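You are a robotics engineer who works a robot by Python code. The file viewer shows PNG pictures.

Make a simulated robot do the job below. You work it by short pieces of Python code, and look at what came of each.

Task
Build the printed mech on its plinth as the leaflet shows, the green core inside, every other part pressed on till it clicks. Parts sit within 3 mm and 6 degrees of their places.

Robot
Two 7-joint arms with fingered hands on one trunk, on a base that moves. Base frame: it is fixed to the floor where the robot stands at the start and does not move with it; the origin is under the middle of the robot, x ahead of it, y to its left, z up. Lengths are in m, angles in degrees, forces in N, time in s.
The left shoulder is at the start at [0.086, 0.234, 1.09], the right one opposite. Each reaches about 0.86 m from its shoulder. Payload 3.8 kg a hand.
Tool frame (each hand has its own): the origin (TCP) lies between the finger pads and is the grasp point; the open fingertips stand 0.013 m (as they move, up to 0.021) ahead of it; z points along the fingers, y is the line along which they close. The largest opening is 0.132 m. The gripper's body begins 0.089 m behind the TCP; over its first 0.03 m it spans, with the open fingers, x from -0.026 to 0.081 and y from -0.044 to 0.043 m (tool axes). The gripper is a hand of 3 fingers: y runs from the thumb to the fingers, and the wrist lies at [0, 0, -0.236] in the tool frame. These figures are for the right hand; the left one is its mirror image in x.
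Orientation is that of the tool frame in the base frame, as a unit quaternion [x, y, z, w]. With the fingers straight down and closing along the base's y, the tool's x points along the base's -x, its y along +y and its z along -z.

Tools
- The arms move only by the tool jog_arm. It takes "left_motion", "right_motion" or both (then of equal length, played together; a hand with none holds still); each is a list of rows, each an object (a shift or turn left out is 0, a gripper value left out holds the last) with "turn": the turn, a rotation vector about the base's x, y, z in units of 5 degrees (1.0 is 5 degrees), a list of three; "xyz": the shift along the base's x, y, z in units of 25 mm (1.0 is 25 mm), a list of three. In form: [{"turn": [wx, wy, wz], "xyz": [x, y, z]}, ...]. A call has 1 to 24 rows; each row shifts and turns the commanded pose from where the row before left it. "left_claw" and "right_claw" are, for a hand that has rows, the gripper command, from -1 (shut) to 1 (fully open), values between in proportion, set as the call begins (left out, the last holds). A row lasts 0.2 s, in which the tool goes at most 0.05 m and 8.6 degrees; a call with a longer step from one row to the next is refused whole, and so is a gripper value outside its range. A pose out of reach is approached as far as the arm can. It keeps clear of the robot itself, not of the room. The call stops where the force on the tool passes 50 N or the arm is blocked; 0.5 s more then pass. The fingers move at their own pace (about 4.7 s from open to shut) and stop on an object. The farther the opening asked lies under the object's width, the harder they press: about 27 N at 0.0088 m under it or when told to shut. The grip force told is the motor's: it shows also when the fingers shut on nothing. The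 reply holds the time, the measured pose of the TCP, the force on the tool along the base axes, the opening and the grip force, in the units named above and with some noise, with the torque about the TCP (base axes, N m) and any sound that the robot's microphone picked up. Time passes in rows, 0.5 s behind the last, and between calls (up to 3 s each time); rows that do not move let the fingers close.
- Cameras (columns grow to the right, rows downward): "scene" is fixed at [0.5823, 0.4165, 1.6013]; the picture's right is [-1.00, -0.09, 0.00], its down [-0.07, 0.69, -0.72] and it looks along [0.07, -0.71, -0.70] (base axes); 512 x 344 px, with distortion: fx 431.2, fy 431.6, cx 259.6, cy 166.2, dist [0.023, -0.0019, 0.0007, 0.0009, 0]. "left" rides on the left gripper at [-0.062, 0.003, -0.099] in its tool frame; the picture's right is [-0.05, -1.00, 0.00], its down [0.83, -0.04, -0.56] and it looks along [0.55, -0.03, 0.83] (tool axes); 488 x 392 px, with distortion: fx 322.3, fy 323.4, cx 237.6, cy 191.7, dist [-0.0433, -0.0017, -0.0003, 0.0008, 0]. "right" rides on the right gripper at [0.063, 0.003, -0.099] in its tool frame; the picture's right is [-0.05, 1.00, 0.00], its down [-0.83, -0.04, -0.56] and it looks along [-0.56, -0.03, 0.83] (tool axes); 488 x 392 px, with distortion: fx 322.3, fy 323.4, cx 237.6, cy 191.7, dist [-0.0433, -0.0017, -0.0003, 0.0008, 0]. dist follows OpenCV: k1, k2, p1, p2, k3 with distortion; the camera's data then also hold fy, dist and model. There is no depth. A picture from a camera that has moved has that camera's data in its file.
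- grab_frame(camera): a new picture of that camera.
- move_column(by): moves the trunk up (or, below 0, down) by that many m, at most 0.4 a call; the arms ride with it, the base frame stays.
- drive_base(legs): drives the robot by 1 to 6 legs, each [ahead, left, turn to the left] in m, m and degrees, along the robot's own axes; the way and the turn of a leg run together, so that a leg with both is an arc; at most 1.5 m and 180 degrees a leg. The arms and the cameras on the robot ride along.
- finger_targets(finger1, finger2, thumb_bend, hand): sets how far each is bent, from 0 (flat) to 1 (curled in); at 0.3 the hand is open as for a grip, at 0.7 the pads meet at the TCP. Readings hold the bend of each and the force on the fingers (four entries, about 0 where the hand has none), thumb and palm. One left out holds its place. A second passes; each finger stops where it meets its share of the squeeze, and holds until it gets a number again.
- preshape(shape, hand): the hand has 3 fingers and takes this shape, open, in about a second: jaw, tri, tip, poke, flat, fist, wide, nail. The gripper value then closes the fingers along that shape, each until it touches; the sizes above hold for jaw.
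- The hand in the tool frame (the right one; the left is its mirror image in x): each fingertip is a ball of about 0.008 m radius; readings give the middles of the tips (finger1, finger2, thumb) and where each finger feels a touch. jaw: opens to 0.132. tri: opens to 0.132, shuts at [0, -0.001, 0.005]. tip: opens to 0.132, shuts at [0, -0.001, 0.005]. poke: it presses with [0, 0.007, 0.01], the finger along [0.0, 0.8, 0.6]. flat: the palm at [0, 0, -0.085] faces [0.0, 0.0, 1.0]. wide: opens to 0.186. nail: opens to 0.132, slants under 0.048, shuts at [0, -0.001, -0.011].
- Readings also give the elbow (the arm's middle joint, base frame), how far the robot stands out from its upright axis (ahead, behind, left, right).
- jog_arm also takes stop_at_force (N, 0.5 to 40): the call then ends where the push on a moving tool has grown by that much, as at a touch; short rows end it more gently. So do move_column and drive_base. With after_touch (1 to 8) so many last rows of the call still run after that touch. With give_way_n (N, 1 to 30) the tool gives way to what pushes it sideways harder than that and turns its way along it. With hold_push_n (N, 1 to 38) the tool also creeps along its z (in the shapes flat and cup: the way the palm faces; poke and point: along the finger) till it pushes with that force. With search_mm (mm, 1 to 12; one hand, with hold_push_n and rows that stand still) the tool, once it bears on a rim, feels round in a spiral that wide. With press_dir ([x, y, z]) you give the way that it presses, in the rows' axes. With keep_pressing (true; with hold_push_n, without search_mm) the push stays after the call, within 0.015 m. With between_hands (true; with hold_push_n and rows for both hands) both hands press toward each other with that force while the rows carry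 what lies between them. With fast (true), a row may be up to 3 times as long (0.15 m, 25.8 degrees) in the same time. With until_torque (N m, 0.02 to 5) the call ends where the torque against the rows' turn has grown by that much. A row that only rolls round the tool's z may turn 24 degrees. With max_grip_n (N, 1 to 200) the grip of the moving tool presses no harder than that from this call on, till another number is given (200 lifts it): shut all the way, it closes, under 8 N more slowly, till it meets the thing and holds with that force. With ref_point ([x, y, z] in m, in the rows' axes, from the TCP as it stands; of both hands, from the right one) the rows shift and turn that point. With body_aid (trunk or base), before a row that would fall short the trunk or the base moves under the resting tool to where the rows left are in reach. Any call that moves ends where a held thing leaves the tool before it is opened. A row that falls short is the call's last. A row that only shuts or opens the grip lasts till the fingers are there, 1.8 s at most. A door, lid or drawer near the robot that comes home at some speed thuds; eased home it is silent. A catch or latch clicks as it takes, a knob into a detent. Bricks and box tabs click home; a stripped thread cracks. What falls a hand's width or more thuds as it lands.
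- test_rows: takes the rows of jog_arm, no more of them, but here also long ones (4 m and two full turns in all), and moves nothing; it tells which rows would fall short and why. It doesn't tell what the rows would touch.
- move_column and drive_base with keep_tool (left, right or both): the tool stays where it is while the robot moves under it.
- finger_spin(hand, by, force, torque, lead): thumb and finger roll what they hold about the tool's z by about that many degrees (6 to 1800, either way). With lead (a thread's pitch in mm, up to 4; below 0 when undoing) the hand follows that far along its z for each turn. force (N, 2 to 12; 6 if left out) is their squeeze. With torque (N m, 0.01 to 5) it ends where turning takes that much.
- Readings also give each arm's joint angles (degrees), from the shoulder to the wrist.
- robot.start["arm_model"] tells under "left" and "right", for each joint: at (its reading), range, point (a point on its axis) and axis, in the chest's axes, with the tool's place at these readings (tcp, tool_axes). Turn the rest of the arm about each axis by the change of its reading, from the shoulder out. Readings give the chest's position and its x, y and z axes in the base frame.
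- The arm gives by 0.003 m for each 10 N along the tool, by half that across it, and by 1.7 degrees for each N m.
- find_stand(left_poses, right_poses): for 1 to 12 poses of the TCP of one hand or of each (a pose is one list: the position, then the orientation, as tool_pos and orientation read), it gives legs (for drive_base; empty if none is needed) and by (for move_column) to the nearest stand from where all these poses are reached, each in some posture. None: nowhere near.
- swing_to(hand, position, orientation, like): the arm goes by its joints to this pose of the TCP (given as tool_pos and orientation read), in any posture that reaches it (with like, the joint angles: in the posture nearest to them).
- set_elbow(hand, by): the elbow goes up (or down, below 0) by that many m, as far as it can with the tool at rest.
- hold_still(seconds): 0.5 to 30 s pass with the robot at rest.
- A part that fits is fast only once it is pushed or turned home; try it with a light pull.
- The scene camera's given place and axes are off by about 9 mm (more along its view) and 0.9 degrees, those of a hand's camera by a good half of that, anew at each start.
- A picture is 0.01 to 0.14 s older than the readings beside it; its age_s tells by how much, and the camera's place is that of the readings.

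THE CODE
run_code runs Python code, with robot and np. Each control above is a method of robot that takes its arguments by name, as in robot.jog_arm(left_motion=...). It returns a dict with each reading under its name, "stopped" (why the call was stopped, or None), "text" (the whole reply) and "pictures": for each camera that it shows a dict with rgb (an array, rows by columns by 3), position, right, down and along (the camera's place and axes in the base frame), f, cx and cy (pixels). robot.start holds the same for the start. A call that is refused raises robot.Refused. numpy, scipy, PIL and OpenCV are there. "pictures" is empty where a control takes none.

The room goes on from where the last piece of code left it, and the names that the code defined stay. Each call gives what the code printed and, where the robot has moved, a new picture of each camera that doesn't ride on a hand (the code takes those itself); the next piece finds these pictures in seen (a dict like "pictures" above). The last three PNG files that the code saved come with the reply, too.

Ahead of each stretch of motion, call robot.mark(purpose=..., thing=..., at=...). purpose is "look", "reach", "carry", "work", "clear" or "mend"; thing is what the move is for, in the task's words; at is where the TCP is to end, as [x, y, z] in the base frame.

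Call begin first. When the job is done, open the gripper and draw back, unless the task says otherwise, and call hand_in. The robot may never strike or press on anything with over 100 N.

Request:
begin()

```text
The code runs in /workdir/runs/start0.
clock: 0.0
left_tool_pos: [0.3702, -0.0209, 1.0453]
left_orientation: [-0.001, 1.0, 0.0, 0.0]
left_wrist_force: [0.7, -0.5, -0.5]
left_torque: [0.01, 0.0, 0.01]
left_opening: 0.132
left_finger_force: 0.0
left_shape: jaw
left_bend: [0.3, 0.3, 0.3]
left_finger forces: [0.0, 0.0, 0.0, 0.0, 0.0, 0.0]
left_fingertips: [[-0.0118, 0.0738, 0.0044], [0.0124, 0.0738, 0.0055], [-0.0004, -0.0749, 0.0038]]
left_joint angles: [121.9, 33.7, -48.7, 104.3, -73.4, 114.1, 13.0]
left_elbow: [0.4031, 0.2441, 1.1549]
right_tool_pos: [0.2923, -0.3292, 1.1698]
right_orientation: [-0.001, 1.0, 0.0, 0.0]
right_wrist_force: [-0.8, -0.3, -0.2]
right_torque: [-0.02, 0.01, -0.01]
right_opening: 0.1317
right_finger_force: 0.1
right_shape: jaw
right_bend: [0.3, 0.3, 0.3]
right_finger forces: [0.0, 0.0, 0.0, 0.0, 0.1, 0.0]
right_fingertips: [[0.0123, 0.0744, 0.0059], [-0.0122, 0.073, 0.0047], [0.0002, -0.0749, 0.004]]
right_joint angles: [50.5, 127.5, 19.6, 108.9, -38.4, 113.1, 133.5]
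right_elbow: [0.0907, -0.497, 1.2673]
trunk travel left (down, up): [-0.38, 0.101]
robot x, y, heading: [0.0016, 0.0022, -0.1]
stands out: [0.467, 0.28, 0.315, 0.576]
chest position: [0.0397, 0.0004, 1.0808]
chest axes: [[0.8973, 0.0, -0.4414], [0.0, 1.0, 0.0], [0.4414, 0.0, 0.8973]]
at 0 s; pictures: scene
```

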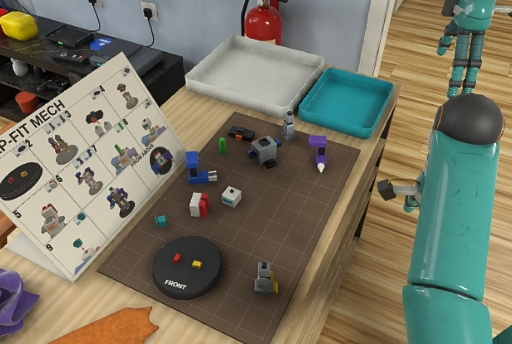

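```python
from PIL import Image
import cv2, json
def save(p,name,scale=2,box=None):
    a=p['rgb'] if isinstance(p,dict) else p
    im=Image.fromarray(np.asarray(a).astype(np.uint8))
    if box: im=im.crop(box)
    im=im.resize((int(im.width*scale),int(im.height*scale)),Image.LANCZOS); im.save(name)
print(robot.start.keys())
S=robot.start['pictures']['scene']
print({k:v for k,v in S.items() if k!='rgb'})
save(S,'s.png',3)
L=robot.grab_frame(camera='left'); R=robot.grab_frame(camera='right')
print(L.keys()); print(L['text'])
print({k:v for k,v in L['pictures']['left'].items() if k!='rgb'})
save(L['pictures']['left'],'l.png');save(R['pictures']['right'],'r.png')
print(robot.start['arm_model'])
```

```text
dict_keys(['stopped', 'text', 'clock', 'left_tool_pos', 'left_orientation', 'left_wrist_force', 'left_torque', 'left_opening', 'left_finger_force', 'left_shape', 'left_bend', 'left_finger forces', 'left_fingertips', 'left_joint angles', 'left_elbow', 'right_tool_pos', 'right_orientation', 'right_wrist_force', 'right_torque', 'right_opening', 'right_finger_force', 'right_shape', 'right_bend', 'right_finger forces', 'right_fingertips', 'right_joint angles', 'right_elbow', 'trunk travel left (down, up)', 'robot x, y, heading', 'stands out', 'chest position', 'chest axes', 'pictures', 'arm_model'])
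{'position': array([0.5823, 0.4165, 1.6013]), 'right': array([-0.9956, -0.0935,  0.    ]), 'down': array([-0.0651,  0.6928, -0.7181]), 'along': array([ 0.0671, -0.715 , -0.6959]), 'f': 431.2, 'cx': 259.6, 'cy': 166.2, 'fy': 431.6, 'dist': array([ 0.023 , -0.0019,  0.0007,  0.0009,  0.    ]), 'model': 'radial', 'age_s': 0.061}
dict_keys(['stopped', 'text', 'taken', 'pictures'])
taken
{'position': array([ 0.4358, -0.0193,  1.1436]), 'right': array([ 0.0526, -0.9986,  0.0015]), 'down': array([-0.8307, -0.043 ,  0.5551]), 'along': array([-0.5542, -0.0305, -0.8318]), 'f': 322.3, 'cx': 237.6, 'cy': 191.7, 'fy': 323.4, 'dist': array([-0.0433, -0.0017, -0.0003,  0.0008,  0.    ]), 'model': 'radial', 'age_s': 0.026}
{'left': {'at': [121.95, 33.7, -48.74, 104.32, -73.45, 114.07, 12.96], 'range': [[-66.0, 170.0], [-23.0, 147.0], [-147.0, 147.0], [2.0, 144.0], [-164.0, 164.0], [-115.0, 115.0], [-172.0, 172.0]], 'point': [[0.02, 0.1739, 0.0], [0.0373, 0.2337, 0.0298], [0.116, 0.2454, 0.0848], [0.2946, 0.2466, 0.2258], [0.2821, 0.1589, 0.2715], [0.2085, -0.0212, 0.3273], [0.2328, -0.0212, 0.2779]], 'axis': [[0.0, -0.9553, -0.2955], [-0.5292, -0.2508, 0.8106], [-0.8136, -0.1215, -0.5687], [0.5568, -0.4449, -0.7015], [0.3637, 0.8898, -0.2756], [0.8745, -0.2242, 0.4301], [-0.4414, 0.0, 0.8973]], 'slides': [False, False, False, False, False, False, False], 'tcp': [0.3128, -0.0212, 0.1152], 'tool_axes': [[-0.8973, 0.0, -0.4414], [0.0, 1.0, 0.0], [0.4414, 0.0, -0.8973]]}, 'right': {'at': [50.49, 127.48, 19.58, 108.89, -38.36, 113.11, 133.5], 'range': [[-66.0, 170.0], [-23.0, 147.0], [-147.0, 147.0], [2.0, 144.0], [-164.0, 164.0], [-115.0, 115.0], [-172.0, 172.0]], 'point': [[0.02, -0.1739, 0.0], [0.0357, -0.2407, 0.0071], [0.0099, -0.3211, 0.0543], [-0.04, -0.4972, 0.1896], [-0.0036, -0.4565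, 0.273], [0.0822, -0.3283, 0.404], [0.1066, -0.3284, 0.3547]], 'axis': [[0.0, -0.9553, 0.2955], [-0.6362, -0.228, -0.7371], [-0.2676, -0.8308, 0.488], [-0.895, 0.4019, 0.1935], [0.4243, 0.6332, 0.6473], [-0.6163, 0.7257, -0.3058], [0.4436, -0.0009, -0.8962]], 'slides': [False, False, False, False, False, False, False], 'tcp': [0.1871, -0.3285, 0.1922], 'tool_axes': [[-0.8962, 0.0004, -0.4436], [0.0007, 1.0, -0.0006], [0.4436, -0.0009, -0.8962]]}}
at 0 s; pictures: s.png, l.png, r.png
```

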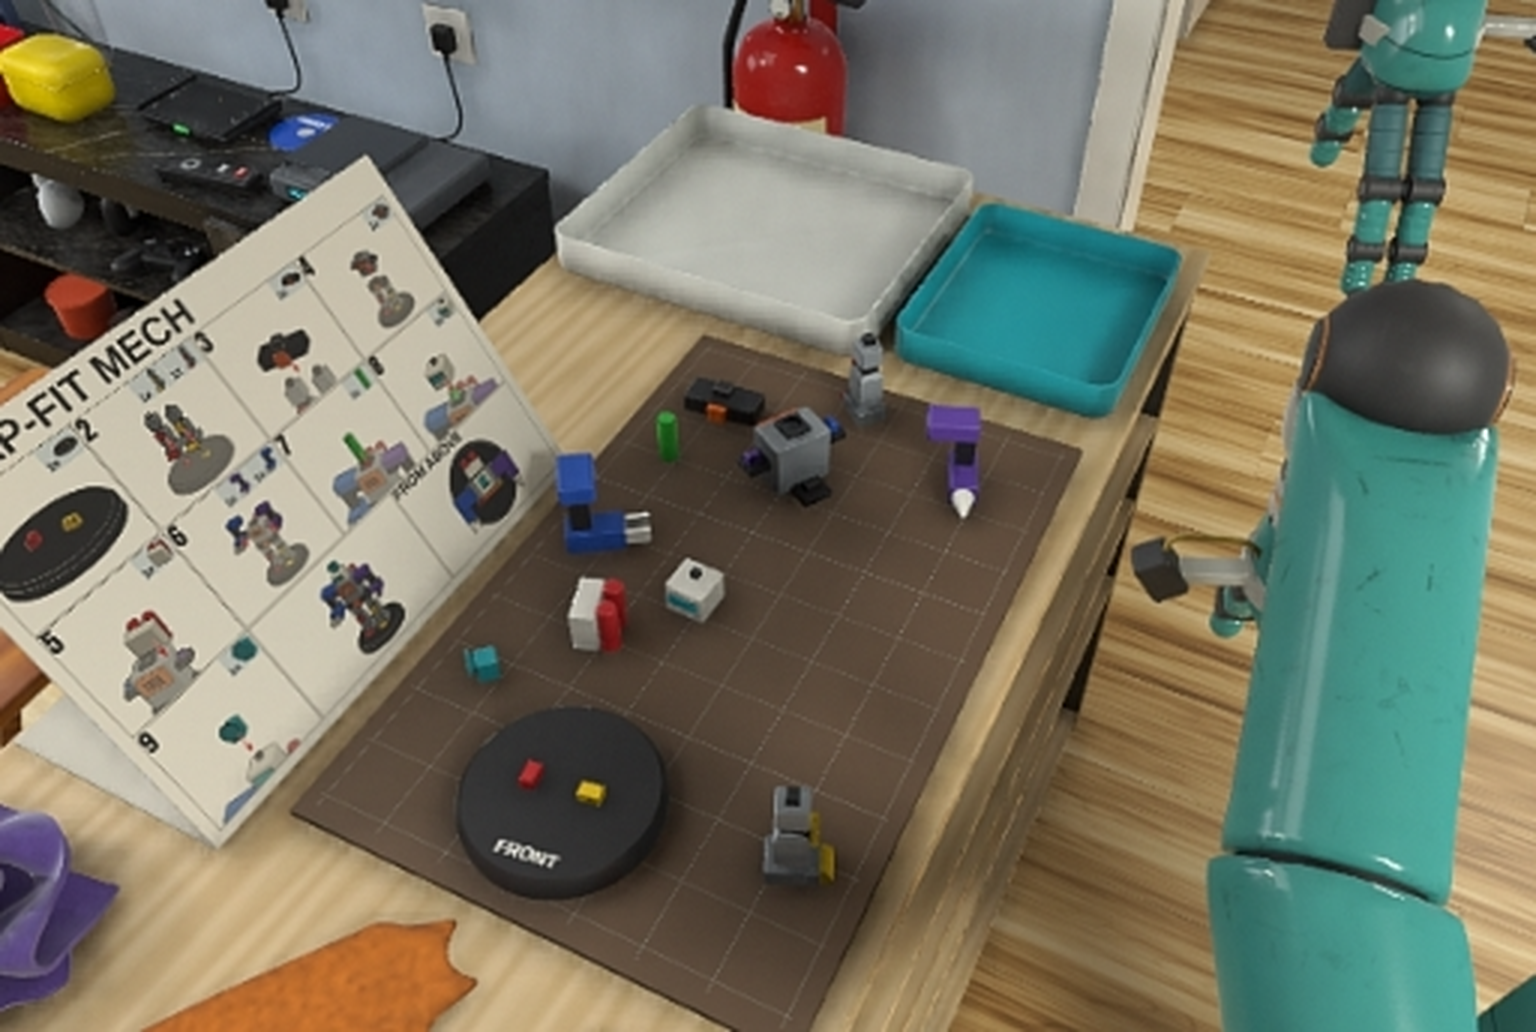

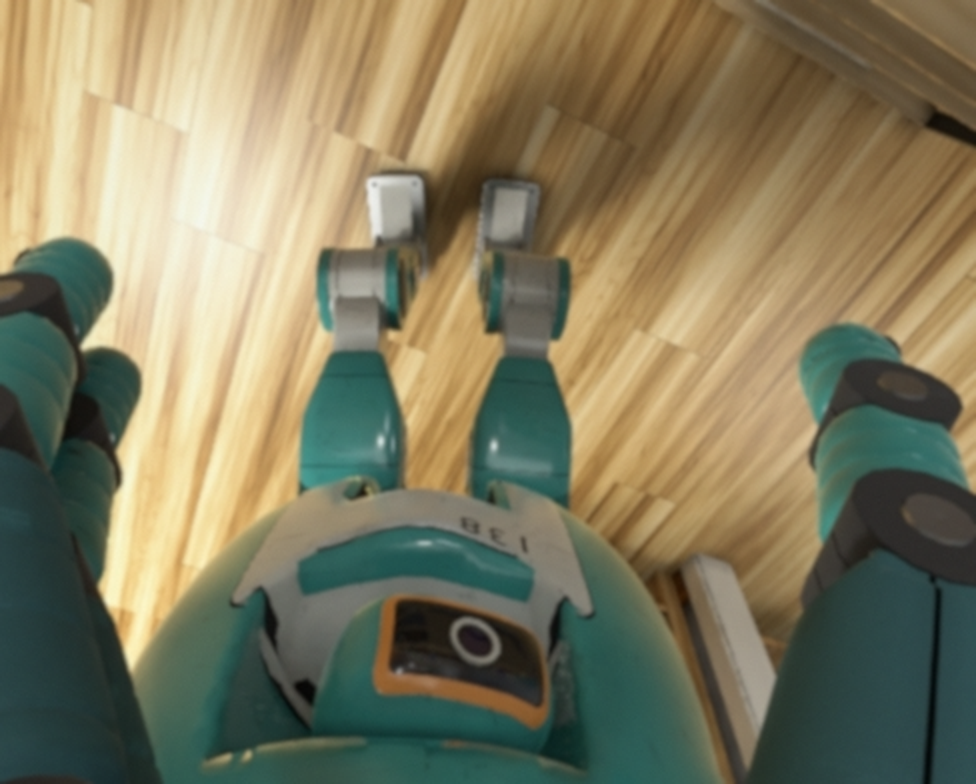

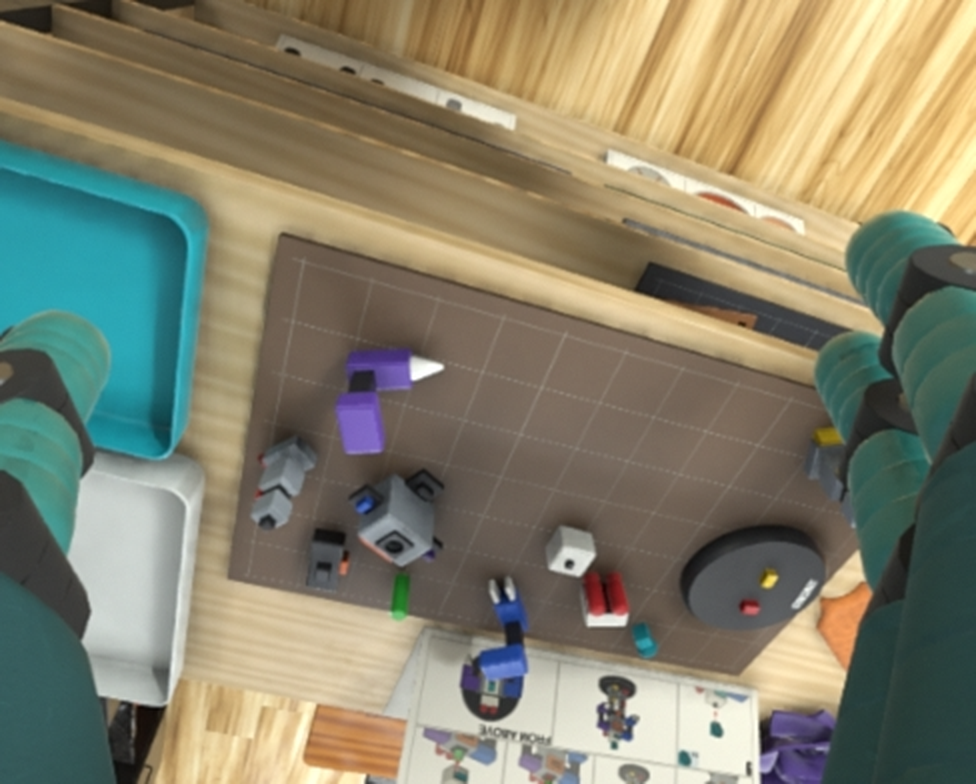

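```python
from scipy.spatial.transform import Rotation as Rot
np.set_printoptions(precision=4,suppress=True)
def K(p): return np.array([[p['f'],0,p['cx']],[0,p.get('fy',p['f']),p['cy']],[0,0,1.]])
def RC(p): return np.array([p['right'],p['down'],p['along']]).T
def ray(p,uv):
    n=cv2.undistortPoints(np.array([[uv]],float),K(p),np.array(p['dist'],float))[0,0]
    d=RC(p)@np.array([n[0],n[1],1]); return np.array(p['position']),d/np.linalg.norm(d)
def onz(p,uv,z):
    o,d=ray(p,uv); return o+d*(z-o[2])/d[2]
def proj(p,X):
    X=np.atleast_2d(np.array(X,float)); Xc=(X-np.array(p['position']))@RC(p)
    return cv2.projectPoints(Xc,np.zeros(3),np.zeros(3),K(p),np.array(p['dist'],float))[0][:,0]
def tri(*obs):
    A=np.zeros((3,3));b=np.zeros(3)
    for p,uv in obs:
        o,d=ray(p,uv);M=np.eye(3)-np.outer(d,d);A+=M;b+=M@o
    X=np.linalg.solve(A,b); return X,[np.round(proj(p,X)[0]-uv,1) for p,uv in obs]
def grab(cam,n=6):
    ps=[robot.grab_frame(camera=cam)['pictures'][cam] for i in range(n)]
    p=dict(ps[-1]); p['rgb']=np.mean([q['rgb'].astype(float) for q in ps],0)
    for k in ['position','right','down','along']: p[k]=np.mean([q[k] for q in ps],0)
    return p
S0=grab('scene',12);R0=grab('right',12)
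print({k:v for k,v in R0.items() if k!='rgb'})
pairs={'matNR':((1081,452),(282,233)),'matFR':((704,336),(229,578)),'matFL':((292,813),(741,674)),'red':((531,771),(750,607)),'yel':((591,790),(769,578)),'cone':((962,517),(443,368)),'head':((696,573),(569,565)),'neck':((793,427),(394,546))}
for k,(a,b) in pairs.items():
    print(k,tri((S0,(np.array(a)+.5)/3-.5),(R0,(np.array(b)+.5)/2-.5)))
save(S0,'s.png',6,(0,40,200,290))
save(S0,'s2.png',6,(140,95,350,305))
save(R0,'r.png',4,(110,160,440,392))
```

```text
{'position': array([ 0.2296, -0.3246,  1.2689]), 'right': array([ 0.0532,  0.9986, -0.0011]), 'down': array([ 0.8287, -0.0435,  0.558 ]), 'along': array([ 0.5572, -0.0306, -0.8298]), 'f': 322.3, 'cx': 237.6, 'cy': 191.7, 'fy': 323.4, 'dist': array([-0.0433, -0.0017, -0.0003,  0.0008,  0.    ]), 'model': 'radial', 'age_s': 0.035}
matNR (array([ 0.3926, -0.4764,  0.817 ]), [array([0., 0.]), array([-0.,  0.])])
matFR (array([ 0.7555, -0.6108,  0.8251]), [array([-0.3, -1. ]), array([ 1. , -1.3])])
matFL (array([ 0.963 , -0.0423,  0.8265]), [array([-0.3, -0.6]), array([ 0.3, -0.5])])
red (array([ 0.7992, -0.0725,  0.8525]), [array([-0.1, -0.2]), array([ 0.1, -0.2])])
yel (array([ 0.7555, -0.0618,  0.8518]), [array([-0.1, -0.2]), array([ 0.1, -0.1])])
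cone (array([ 0.5029, -0.3651,  0.8354]), [array([-0.3, -0.4]), array([ 0.4, -0.6])])
head (array([ 0.7129, -0.2612,  0.8587]), [array([-0.5, -0.9]), array([ 0.6, -1.1])])
neck (array([ 0.6509, -0.4166,  0.882 ]), [array([-0.6, -1.3]), array([ 1.2, -1.9])])
at 0 s; pictures: s.png, s2.png, r.png
```

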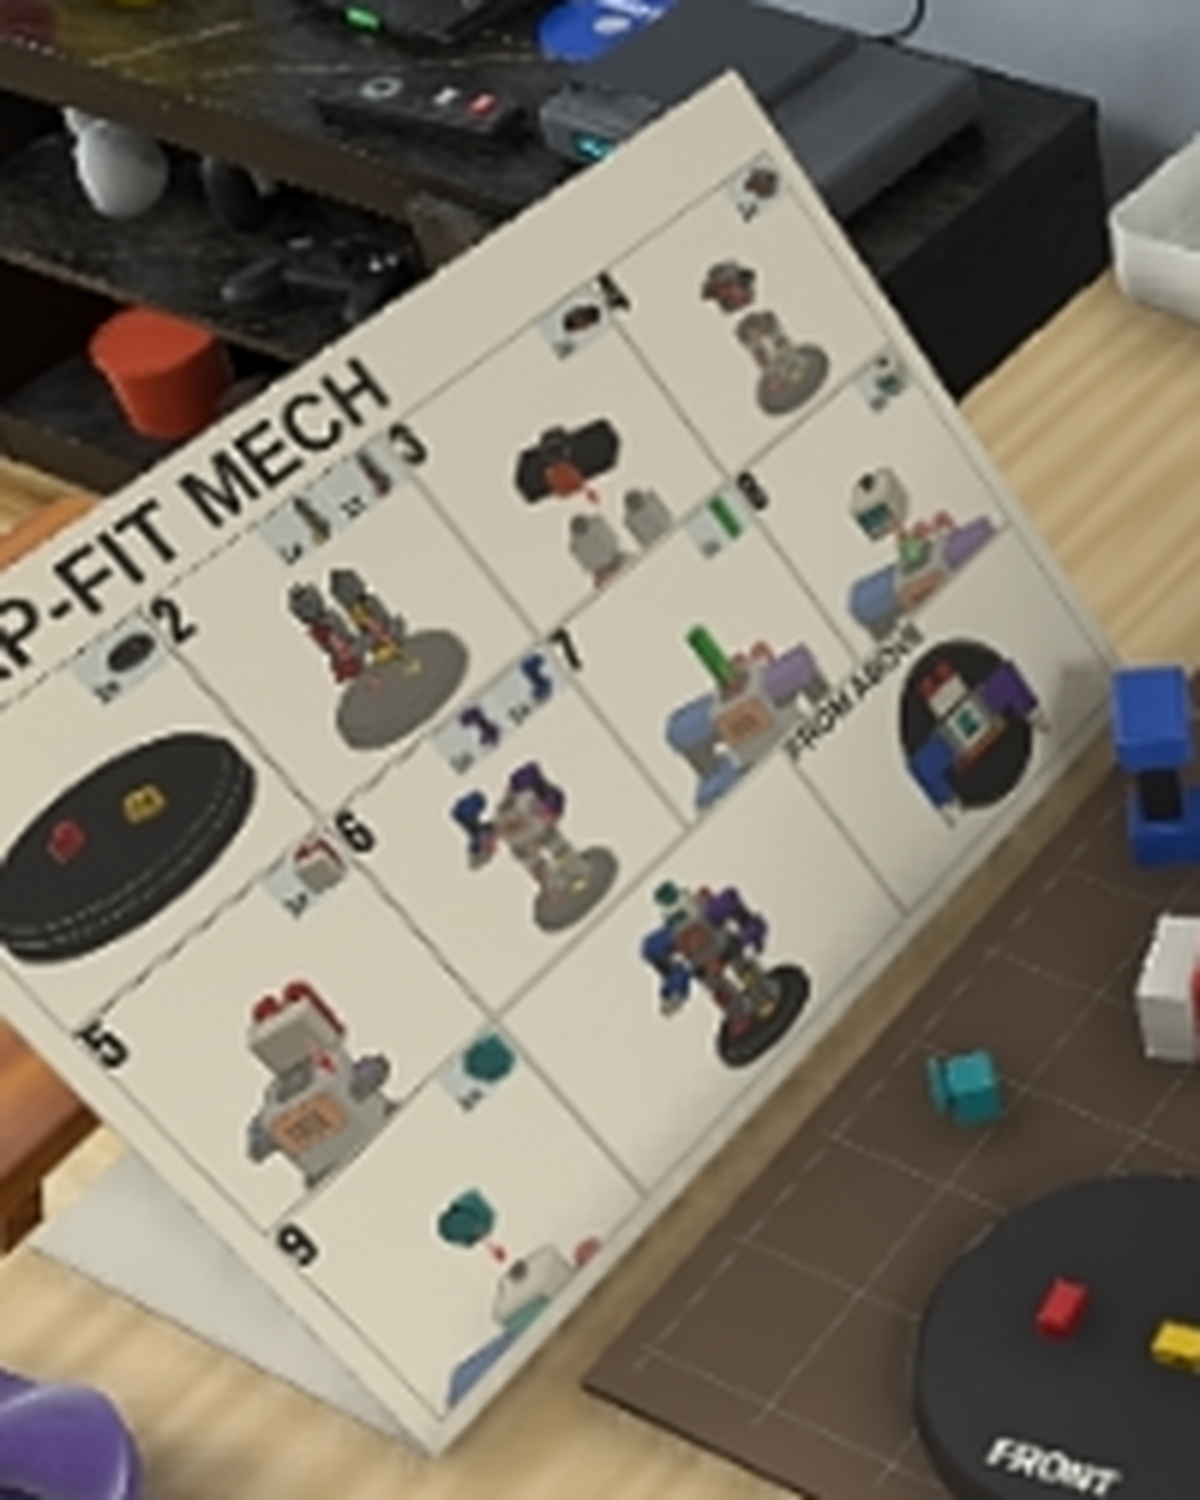

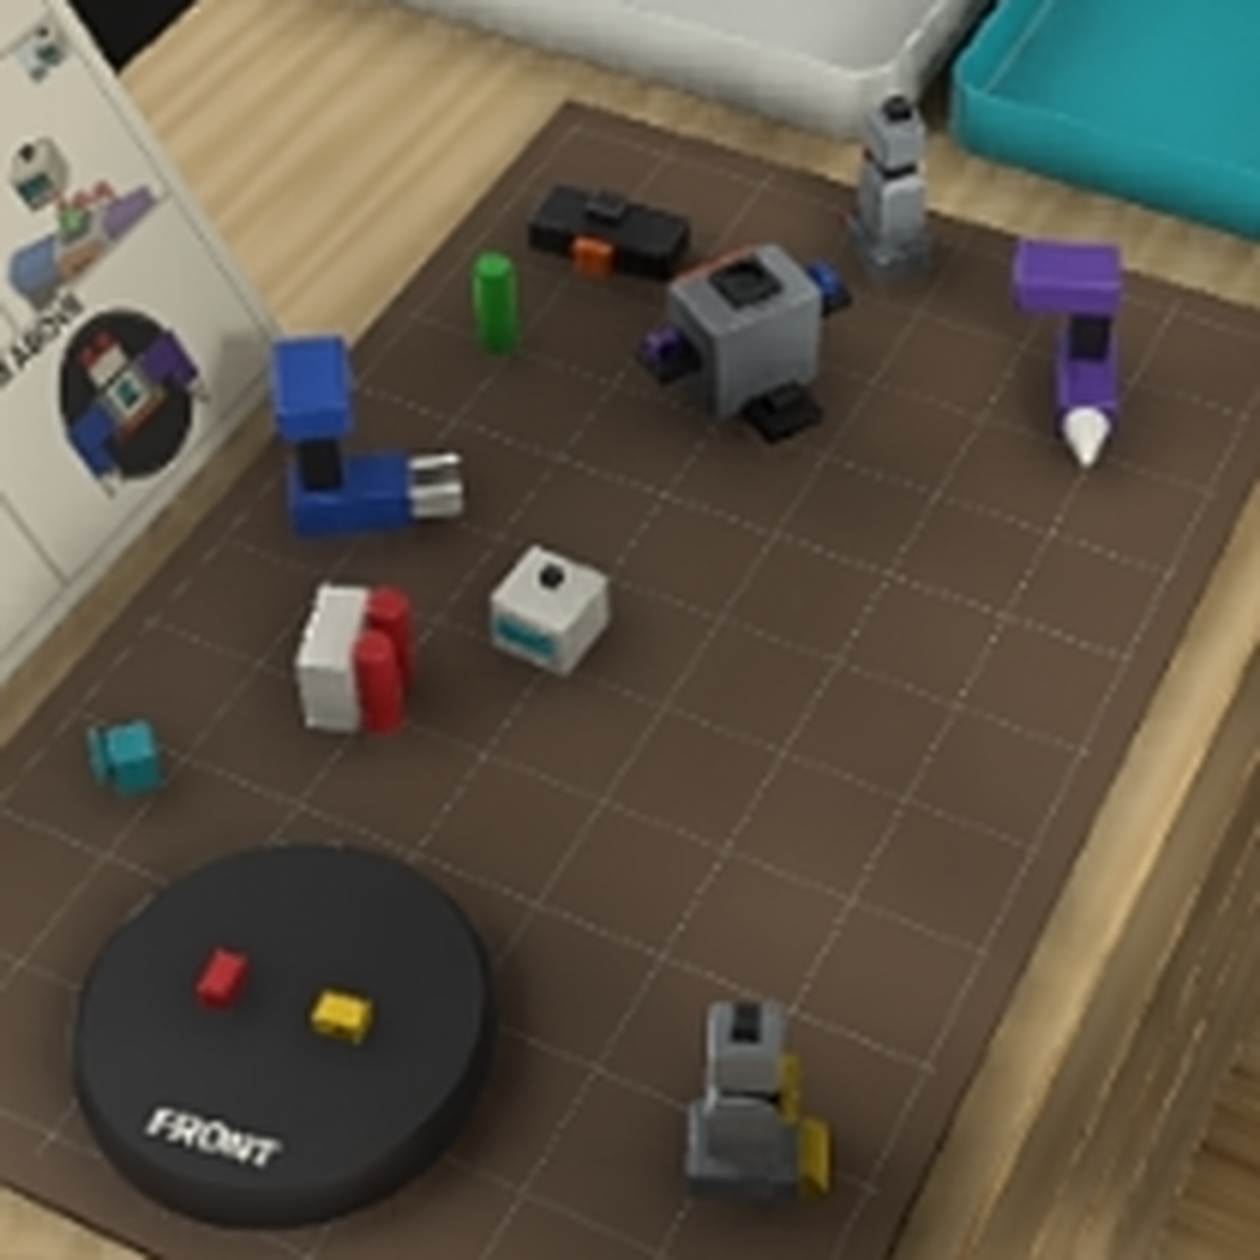

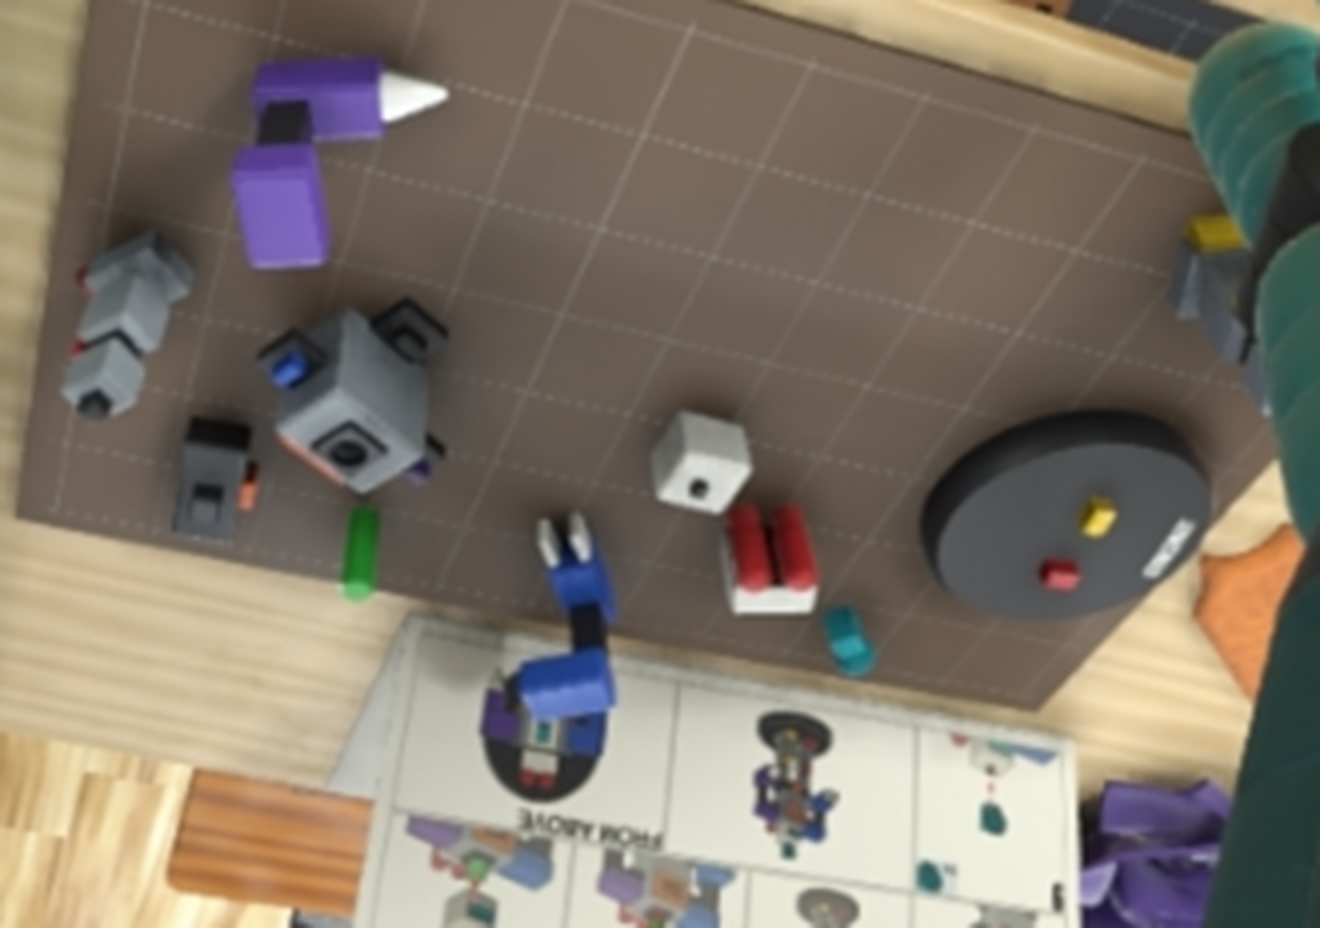

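```python
L0=grab('left',3)
print('foot tip',onz(L0,(197,87),0.03),'knee',onz(L0,(177,125),0.4),onz(L0,(177,125),0.45))
zt=0.822
e1=onz(S0,(1210/3,255/3),zt); e2=onz(S0,(860/3,1020/3),zt); print('edge',e1,e2)
print('edge R',onz(R0,(0,47),zt),onz(R0,(400,172),zt))
ang=np.radians(-20); U=np.array([np.cos(ang),np.sin(ang),0]);V=np.array([-np.sin(ang),np.cos(ang),0])
print(e1@U,e2@U)
def ortho(p,z,c,half,res=0.0005,ang=-20):
    a=np.radians(ang);u=np.array([np.cos(a),np.sin(a),0]);v=np.array([-np.sin(a),np.cos(a),0])
    nh,nw=int(2*half[0]/res),int(2*half[1]/res)
    ii,jj=np.mgrid[0:nh,0:nw]
    X=np.array([c[0],c[1],z])+(half[0]-ii[...,None]*res)*u+(half[1]-jj[...,None]*res)*v
    uv=projf(p,X.reshape(-1,3)).reshape(nh,nw,2).astype(np.float32)
    return cv2.remap(p['rgb'].astype(np.float32),uv[...,0],uv[...,1],cv2.INTER_CUBIC).clip(0,255)
def projf(p,X):
    X=np.atleast_2d(np.array(X,float)); Xc=(X-np.array(p['position']))@RC(p)
    x=Xc[:,0]/Xc[:,2];y=Xc[:,1]/Xc[:,2];k1,k2,p1,p2,k3=p['dist'];r2=x*x+y*y;f=1+k1*r2+k2*r2*r2
    xd=x*f+2*p1*x*y+p2*(r2+2*x*x);yd=y*f+p1*(r2+2*y*y)+2*p2*x*y
    out=np.c_[p['f']*xd+p['cx'],p['fy']*yd+p['cy']]; out[(Xc[:,2]<=0)|(r2>3)]=-1e4
    return out
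save(ortho(S0,zt,(0.72,-0.2),(0.35,0.55),0.0008),'o.png',1)
src=np.float32([[732/6,40+68/6],[1150/6,40+690/6],[437/6,40+1452/6],[-150/6,40+720/6]])
# leaflet cell corners
src=np.float32([[165/6,40+600/6],[775/6,40+148/6],[642/6,40+1193/6],[905/6,40+912/6]])
print('leaflet BL',onz(S0,(437/6,40+1452/6),zt),'BR',onz(R0,(110+410/4,160+620/4),zt))
```

```text
foot tip [0.1163 0.1017 0.03  ] knee [0.1278 0.1118 0.4   ] [0.1485 0.1029 0.45  ]
edge [ 0.2335 -0.7999  0.822 ] [0.5656 0.0654 0.822 ]
edge R [ 0.2837 -0.6431  0.822 ] [ 0.5052 -0.0763  0.822 ]
0.49294888988092694 0.5091202940025061
leaflet BL [ 1.0028 -0.0137  0.822 ] BR [ 0.8623 -0.4159  0.822 ]
at 0 s; pictures: o.png
```

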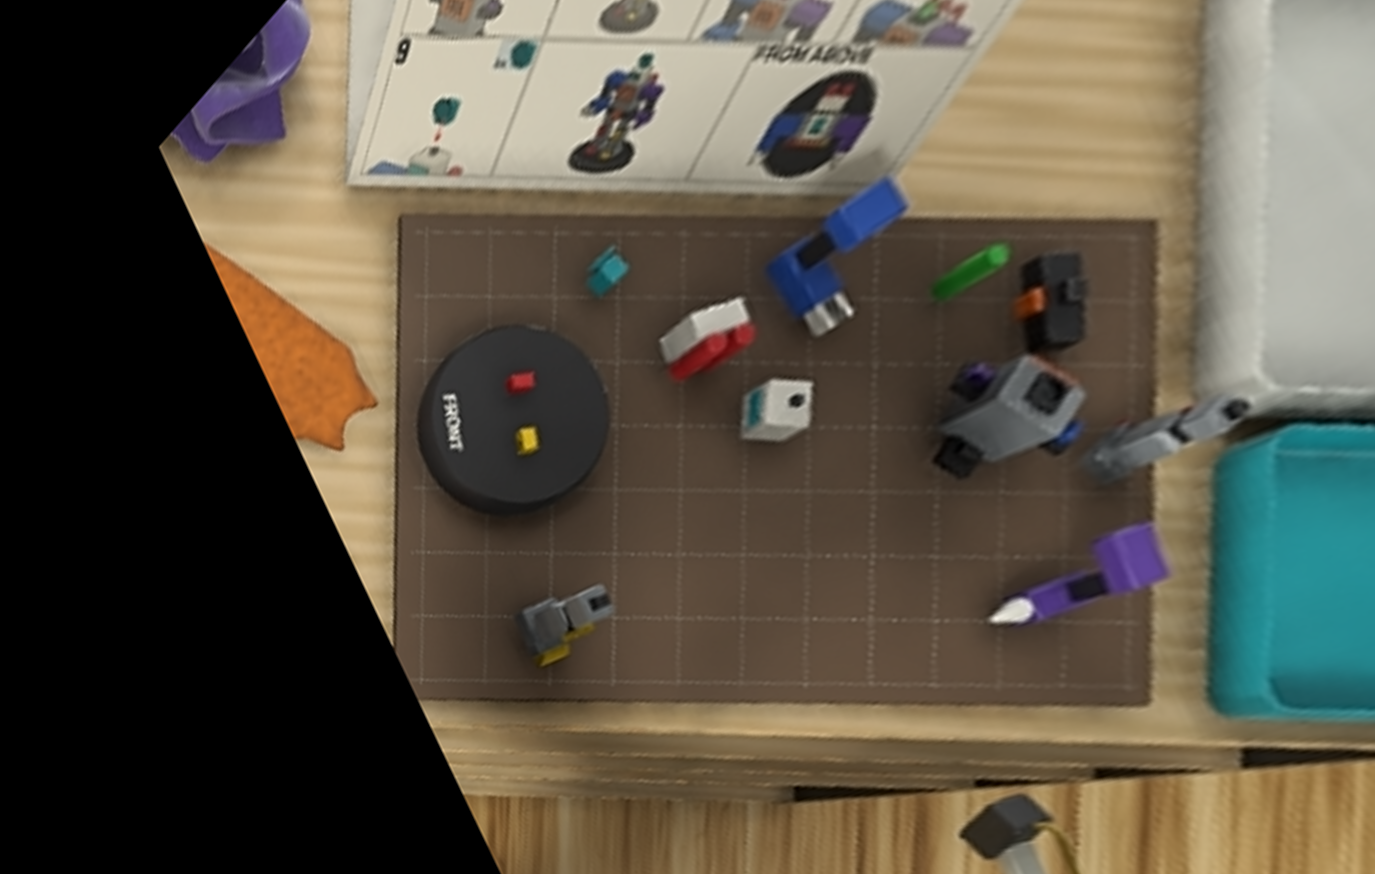

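```python
from scipy.optimize import least_squares
AM=robot.start['arm_model']
def fk(hand,q,chest):
    m=AM[hand];R=np.eye(3);t=np.zeros(3);pts=[]
    for i in range(7):
        a=np.array(m['axis'][i]);a=a/np.linalg.norm(a);p=np.array(m['point'][i])
        pts.append(R@p+t)
        Ri=Rot.from_rotvec(a*np.radians(q[i]-m['at'][i])).as_matrix()
        t=t+R@(p-Ri@p);R=R@Ri
    cp,CR=chest
    return cp+CR@(R@np.array(m['tcp'])+t), CR@R@np.array(m['tool_axes']).T, [cp+CR@p for p in pts]
def chest_of(r): return np.array(r['chest position']),np.array(r['chest axes']).T
st=robot.start
print(fk('right',st['right_joint angles'],chest_of(st))[:2])
def down(yaw):  # yaw = heading of the tool's y (thumb -> fingers)
    y=np.array([np.cos(np.radians(yaw)),np.sin(np.radians(yaw)),0]);z=np.array([0,0,-1.]);return np.c_[np.cross(y,z),y,z]
def quat(R): return Rot.from_matrix(R).as_quat().tolist()
poses=[[0.62,-0.01,0.9],[0.58,-0.5,0.9],[0.72,-0.5,0.84],[0.81,-0.31,0.9],[0.865,-0.17,0.84],[0.5,-0.41,0.9],[0.8,-0.07,0.93],[0.83,-0.08,1.04],[0.778,-0.067,1.1]]
print(robot.find_stand(right_poses=[p+quat(down(70)) for p in poses]))
for h in ['left','right']:
    P=np.array(AM[h]['point']);print(np.linalg.norm(P[3]-P[1]),np.linalg.norm(P[5]-P[3]))
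import inspect
print([m for m in dir(robot) if not m.startswith('_')])
```

```text
(array([ 0.2925, -0.3281,  1.1708]), array([[-1.    ,  0.0004,  0.0035],
       [ 0.0005,  1.    , -0.0017],
       [-0.0035, -0.0016, -1.    ]]))
{'stopped': None, 'text': 'legs: [[0.225, 0.0, 0.0], [0.0, 0.0, 30.0]]\nby: 0.0', 'legs': [[0.225, 0.0, 0.0], [0.0, 0.0, 30.0]], 'by': 0.0, 'pictures': {}}
0.3237061939475363 0.29905233655666363
0.3237730532332794 0.2990441606184612
['Refused', 'start']
at 0 s; pictures: scene
```

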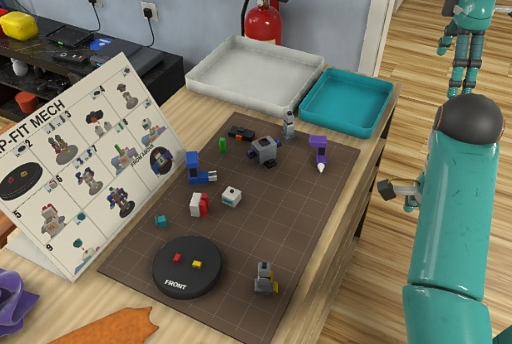

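```python
tgt=0.26*U+0.15*V
leg=Rot.from_euler('z',10,degrees=True).apply(tgt)/0.995
print(leg)
endp=tgt+Rot.from_euler('z',-20,degrees=True).apply(st['right_tool_pos'])
robot.mark(purpose='reach',thing='the mech parts on the table',at=endp.tolist())
r=robot.drive_base(legs=[[float(leg[0]),float(leg[1]),-20]])
print(r['text'])
LOG=[]
def shot(cam,tag,n=6):
    p=grab(cam,n);p['tag']=tag;p['cam']=cam;p['state']={k:v for k,v in r.items() if k not in('pictures','text')};LOG.append(p);return p
R1=shot('right','stand',10);S1=shot('scene','stand')
save(R1['rgb'][::-1,::-1],'r.png',3)
```

```text
[0.2835 0.1031 0.    ]
clock: 6.5
left_tool_pos: [0.6104, -0.0817, 1.0451]
left_orientation: [0.156, 0.988, 0.0, 0.0]
left_wrist_force: [0.1, 0.2, 0.2]
left_torque: [-0.03, 0.0, 0.0]
left_opening: 0.132
left_finger_force: 0.0
left_shape: jaw
left_bend: [0.3, 0.3, 0.3]
left_finger forces: [0.1, 0.0, 0.1, 0.1, 0.0, 0.0]
left_fingertips: [[-0.0118, 0.0738, 0.0044], [0.0124, 0.0738, 0.0055], [-0.0004, -0.0749, 0.0038]]
left_joint angles: [121.9, 33.7, -48.7, 104.3, -73.5, 114.1, 13.0]
left_elbow: [0.7219, 0.1623, 1.1543]
right_tool_pos: [0.4416, -0.3492, 1.1695]
right_orientation: [0.156, 0.988, 0.0, 0.001]
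right_wrist_force: [0.1, 0.6, -0.1]
right_torque: [-0.01, -0.01, -0.05]
right_opening: 0.1317
right_finger_force: 0.1
right_shape: jaw
right_bend: [0.3, 0.3, 0.3]
right_finger forces: [0.0, 0.0, 0.1, 0.0, 0.0, 0.0]
right_fingertips: [[0.0123, 0.0744, 0.0059], [-0.0122, 0.073, 0.0047], [0.0002, -0.0749, 0.004]]
right_joint angles: [50.5, 127.5, 19.6, 108.9, -38.4, 113.1, 133.5]
right_elbow: [0.1941, -0.4454, 1.2705]
trunk travel left (down, up): [-0.38, 0.101]
robot x, y, heading: [0.2649, 0.055, -17.9]
stands out: [0.467, 0.28, 0.315, 0.576]
chest position: [0.3019, 0.0411, 1.0802]
chest axes: [[0.8533, -0.2777, -0.4414], [0.3094, 0.9509, 0.0], [0.4197, -0.1366, 0.8973]]
stops so far: 1
stopped in leg 1: the robot was blocked (the scanner: something stands in the base's way); the commanded pose is now the measured one
at 7 s; pictures: scene, r.png
```

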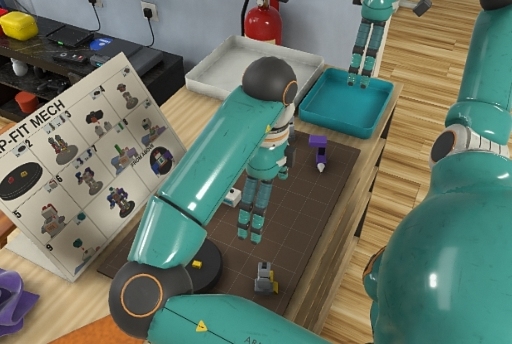

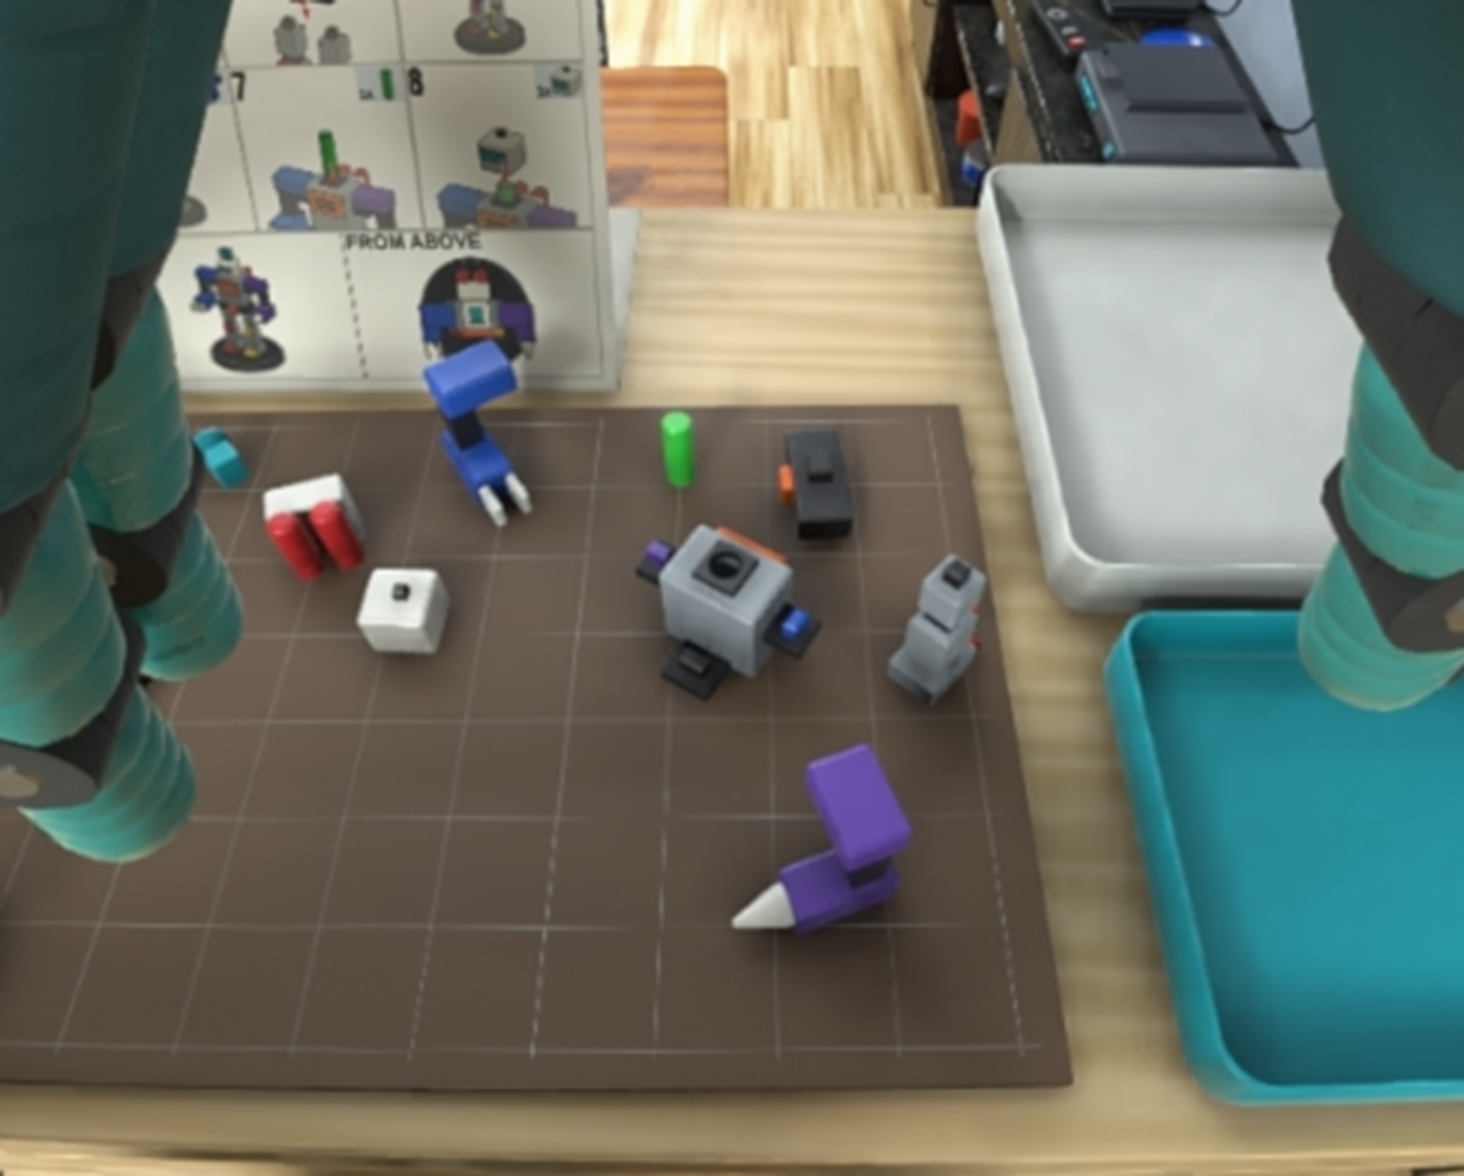

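```python
px=lambda a,s,o=(0,0):(np.array(a,float)+.5)/s-.5+np.array(o)
print(tri((S0,px((475,985),3)),(R0,px((820,597),2))),tri((S0,px((451,921),3)),(R0,px((818,628),2))))
def ik(hand,p,R,q0,chest,w=1e-4,elbow=None):
    rg=np.array(AM[hand]['range'])
    def f(q):
        a,B,pts=fk(hand,q,chest)
        e=[a-p,0.3*Rot.from_matrix(B@R.T).as_rotvec(),w*np.radians(q-q0)*10]
        if elbow is not None: e.append(0.01*(pts[3]-elbow))
        return np.concatenate(e)
    s=least_squares(f,np.clip(q0,rg[:,0]+1.1,rg[:,1]-1.1),bounds=(rg[:,0]+1,rg[:,1]-1))
    return s.x,np.linalg.norm(s.fun[:6]),fk(hand,s.x,chest)[2][3]
CH=chest_of(r)
def hd(a): return np.array([np.cos(np.radians(a)),np.sin(np.radians(a)),0])
Z=np.array([0,0,1.])
def obspose(campos,head,pitch):
    z=hd(head)*np.cos(np.radians(pitch))-Z*np.sin(np.radians(pitch))
    x=hd(head)*np.sin(np.radians(pitch))+Z*np.cos(np.radians(pitch))
    R=np.c_[x,np.cross(z,x),z]
    return np.array(campos)-R@np.array([-0.062,0.003,-0.099]),R
PL=np.array([0.778,-0.067,0])
pL,RL=obspose(PL+0.23*hd(76)+0.90*Z,256,28);print(pL,quat(RL))
rng=np.random.default_rng(0)
rg=np.array(AM['left']['range'])
for i in range(10):
    q,e,el=ik('left',pL,RL,rng.uniform(rg[:,0],rg[:,1]) if i else np.array(r['left_joint angles']),CH)
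    if e<1e-3: print(q.round(0),el)
def pose(r,h): return np.array(r[h+'_tool_pos']),Rot.from_quat(r[h+'_orientation']).as_matrix()
p0,R0_=pose(r,'left');print(np.degrees(Rot.from_matrix(RL@R0_.T).as_rotvec()))
L1=shot('left','stand');save(L1,'l.png',2)
```

```text
(array([0.8281, 0.0402, 0.8032]), [array([-6.2, -9. ]), array([ 5.2, -7.8])]) (array([0.8391, 0.0213, 0.8399]), [array([-4.4, -6.6]), array([ 3.7, -6. ])])
[0.8084 0.0424 0.9083] [-0.5277248849511746, 0.6754570505933112, -0.3170891010480109, -0.4058555415460271]
[ 53.  55.  -6.  98. -70.  78.  36.] [0.6413 0.4187 0.9102]
[  58.   22.   25.   98. -100.  114.   39.] [0.6277 0.2697 0.831 ]
[  58.   22.   25.   98.   80. -114. -141.] [0.6277 0.2697 0.831 ]
[ 53.  46.   3.  98. -78.  87.  39.] [0.6366 0.3871 0.8784]
[140.  13. 146.  99.  96. 109. -67.] [0.678  0.0852 1.1959]
[-33.4019  60.1909  83.7503]
at 7 s; pictures: l.png
```

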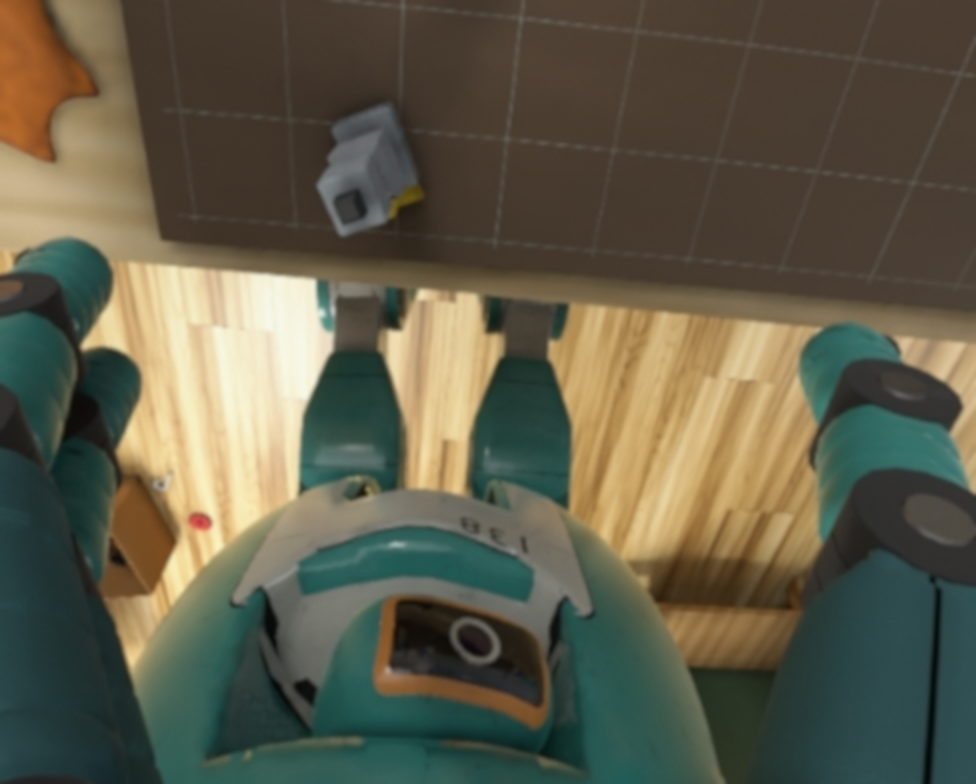

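```python
print(tri((S0,px((475,985),3)),(L1,px((53,161),2))),tri((S0,px((451,921),3)),(L1,px((97,94),2))))
print('floor box',onz(L1,px((135,480),2),0),'red',onz(L1,px((201,521),2),0))
robot.mark(purpose='reach',thing='the mech parts on the table',at=[0.568,-0.264,1.17])
r=robot.drive_base(legs=[[0,0,20]])
print(r['text'])
R2=shot('right','stand2',10);S2=shot('scene','stand2');L2=shot('left','stand2')
save(R2['rgb'][::-1,::-1],'r.png',3);save(L2,'l.png',2)
```

```text
(array([0.7164, 0.09  , 0.911 ]), [array([40. , -5.5]), array([-83.4, -77.8])]) (array([0.7348, 0.0584, 0.9168]), [array([40.7, -4.3]), array([-91.4, -93.9])])
floor box [-0.1182  0.9655  0.    ] red [-0.2834  0.8766  0.    ]
clock: 8.1
left_tool_pos: [0.6347, 0.0459, 1.0453]
left_orientation: [-0.019, 1.0, 0.0, 0.0]
left_wrist_force: [-0.1, -0.4, 0.5]
left_torque: [0.01, -0.01, 0.01]
left_opening: 0.132
left_finger_force: 0.1
left_shape: jaw
left_bend: [0.3, 0.3, 0.3]
left_finger forces: [0.0, 0.1, 0.1, 0.0, 0.0, 0.2]
left_fingertips: [[-0.0118, 0.0738, 0.0044], [0.0124, 0.0738, 0.0055], [-0.0004, -0.0749, 0.0038]]
left_joint angles: [121.9, 33.7, -48.7, 104.3, -73.5, 114.1, 13.0]
left_elbow: [0.6594, 0.315, 1.1532]
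right_tool_pos: [0.5688, -0.2638, 1.1696]
right_orientation: [-0.018, 1.0, 0.0, 0.001]
right_wrist_force: [0.6, -0.6, -0.5]
right_torque: [0.0, 0.0, 0.0]
right_opening: 0.1317
right_finger_force: 0.1
right_shape: jaw
right_bend: [0.3, 0.3, 0.3]
right_finger forces: [0.0, 0.0, 0.0, 0.0, 0.1, 0.0]
right_fingertips: [[0.0123, 0.0744, 0.0059], [-0.0122, 0.073, 0.0047], [0.0002, -0.0749, 0.004]]
right_joint angles: [50.5, 127.5, 19.6, 108.9, -38.4, 113.1, 133.5]
right_elbow: [0.3691, -0.4409, 1.2684]
trunk travel left (down, up): [-0.38, 0.101]
robot x, y, heading: [0.2613, 0.049, 2.2]
stands out: [0.467, 0.28, 0.315, 0.576]
chest position: [0.3034, 0.0557, 1.08]
chest axes: [[0.8967, 0.0345, -0.4412], [-0.0384, 0.9993, 0.0002], [0.4409, 0.0168, 0.8974]]
stops so far: 1
at 8 s; pictures: scene, r.png, l.png
```

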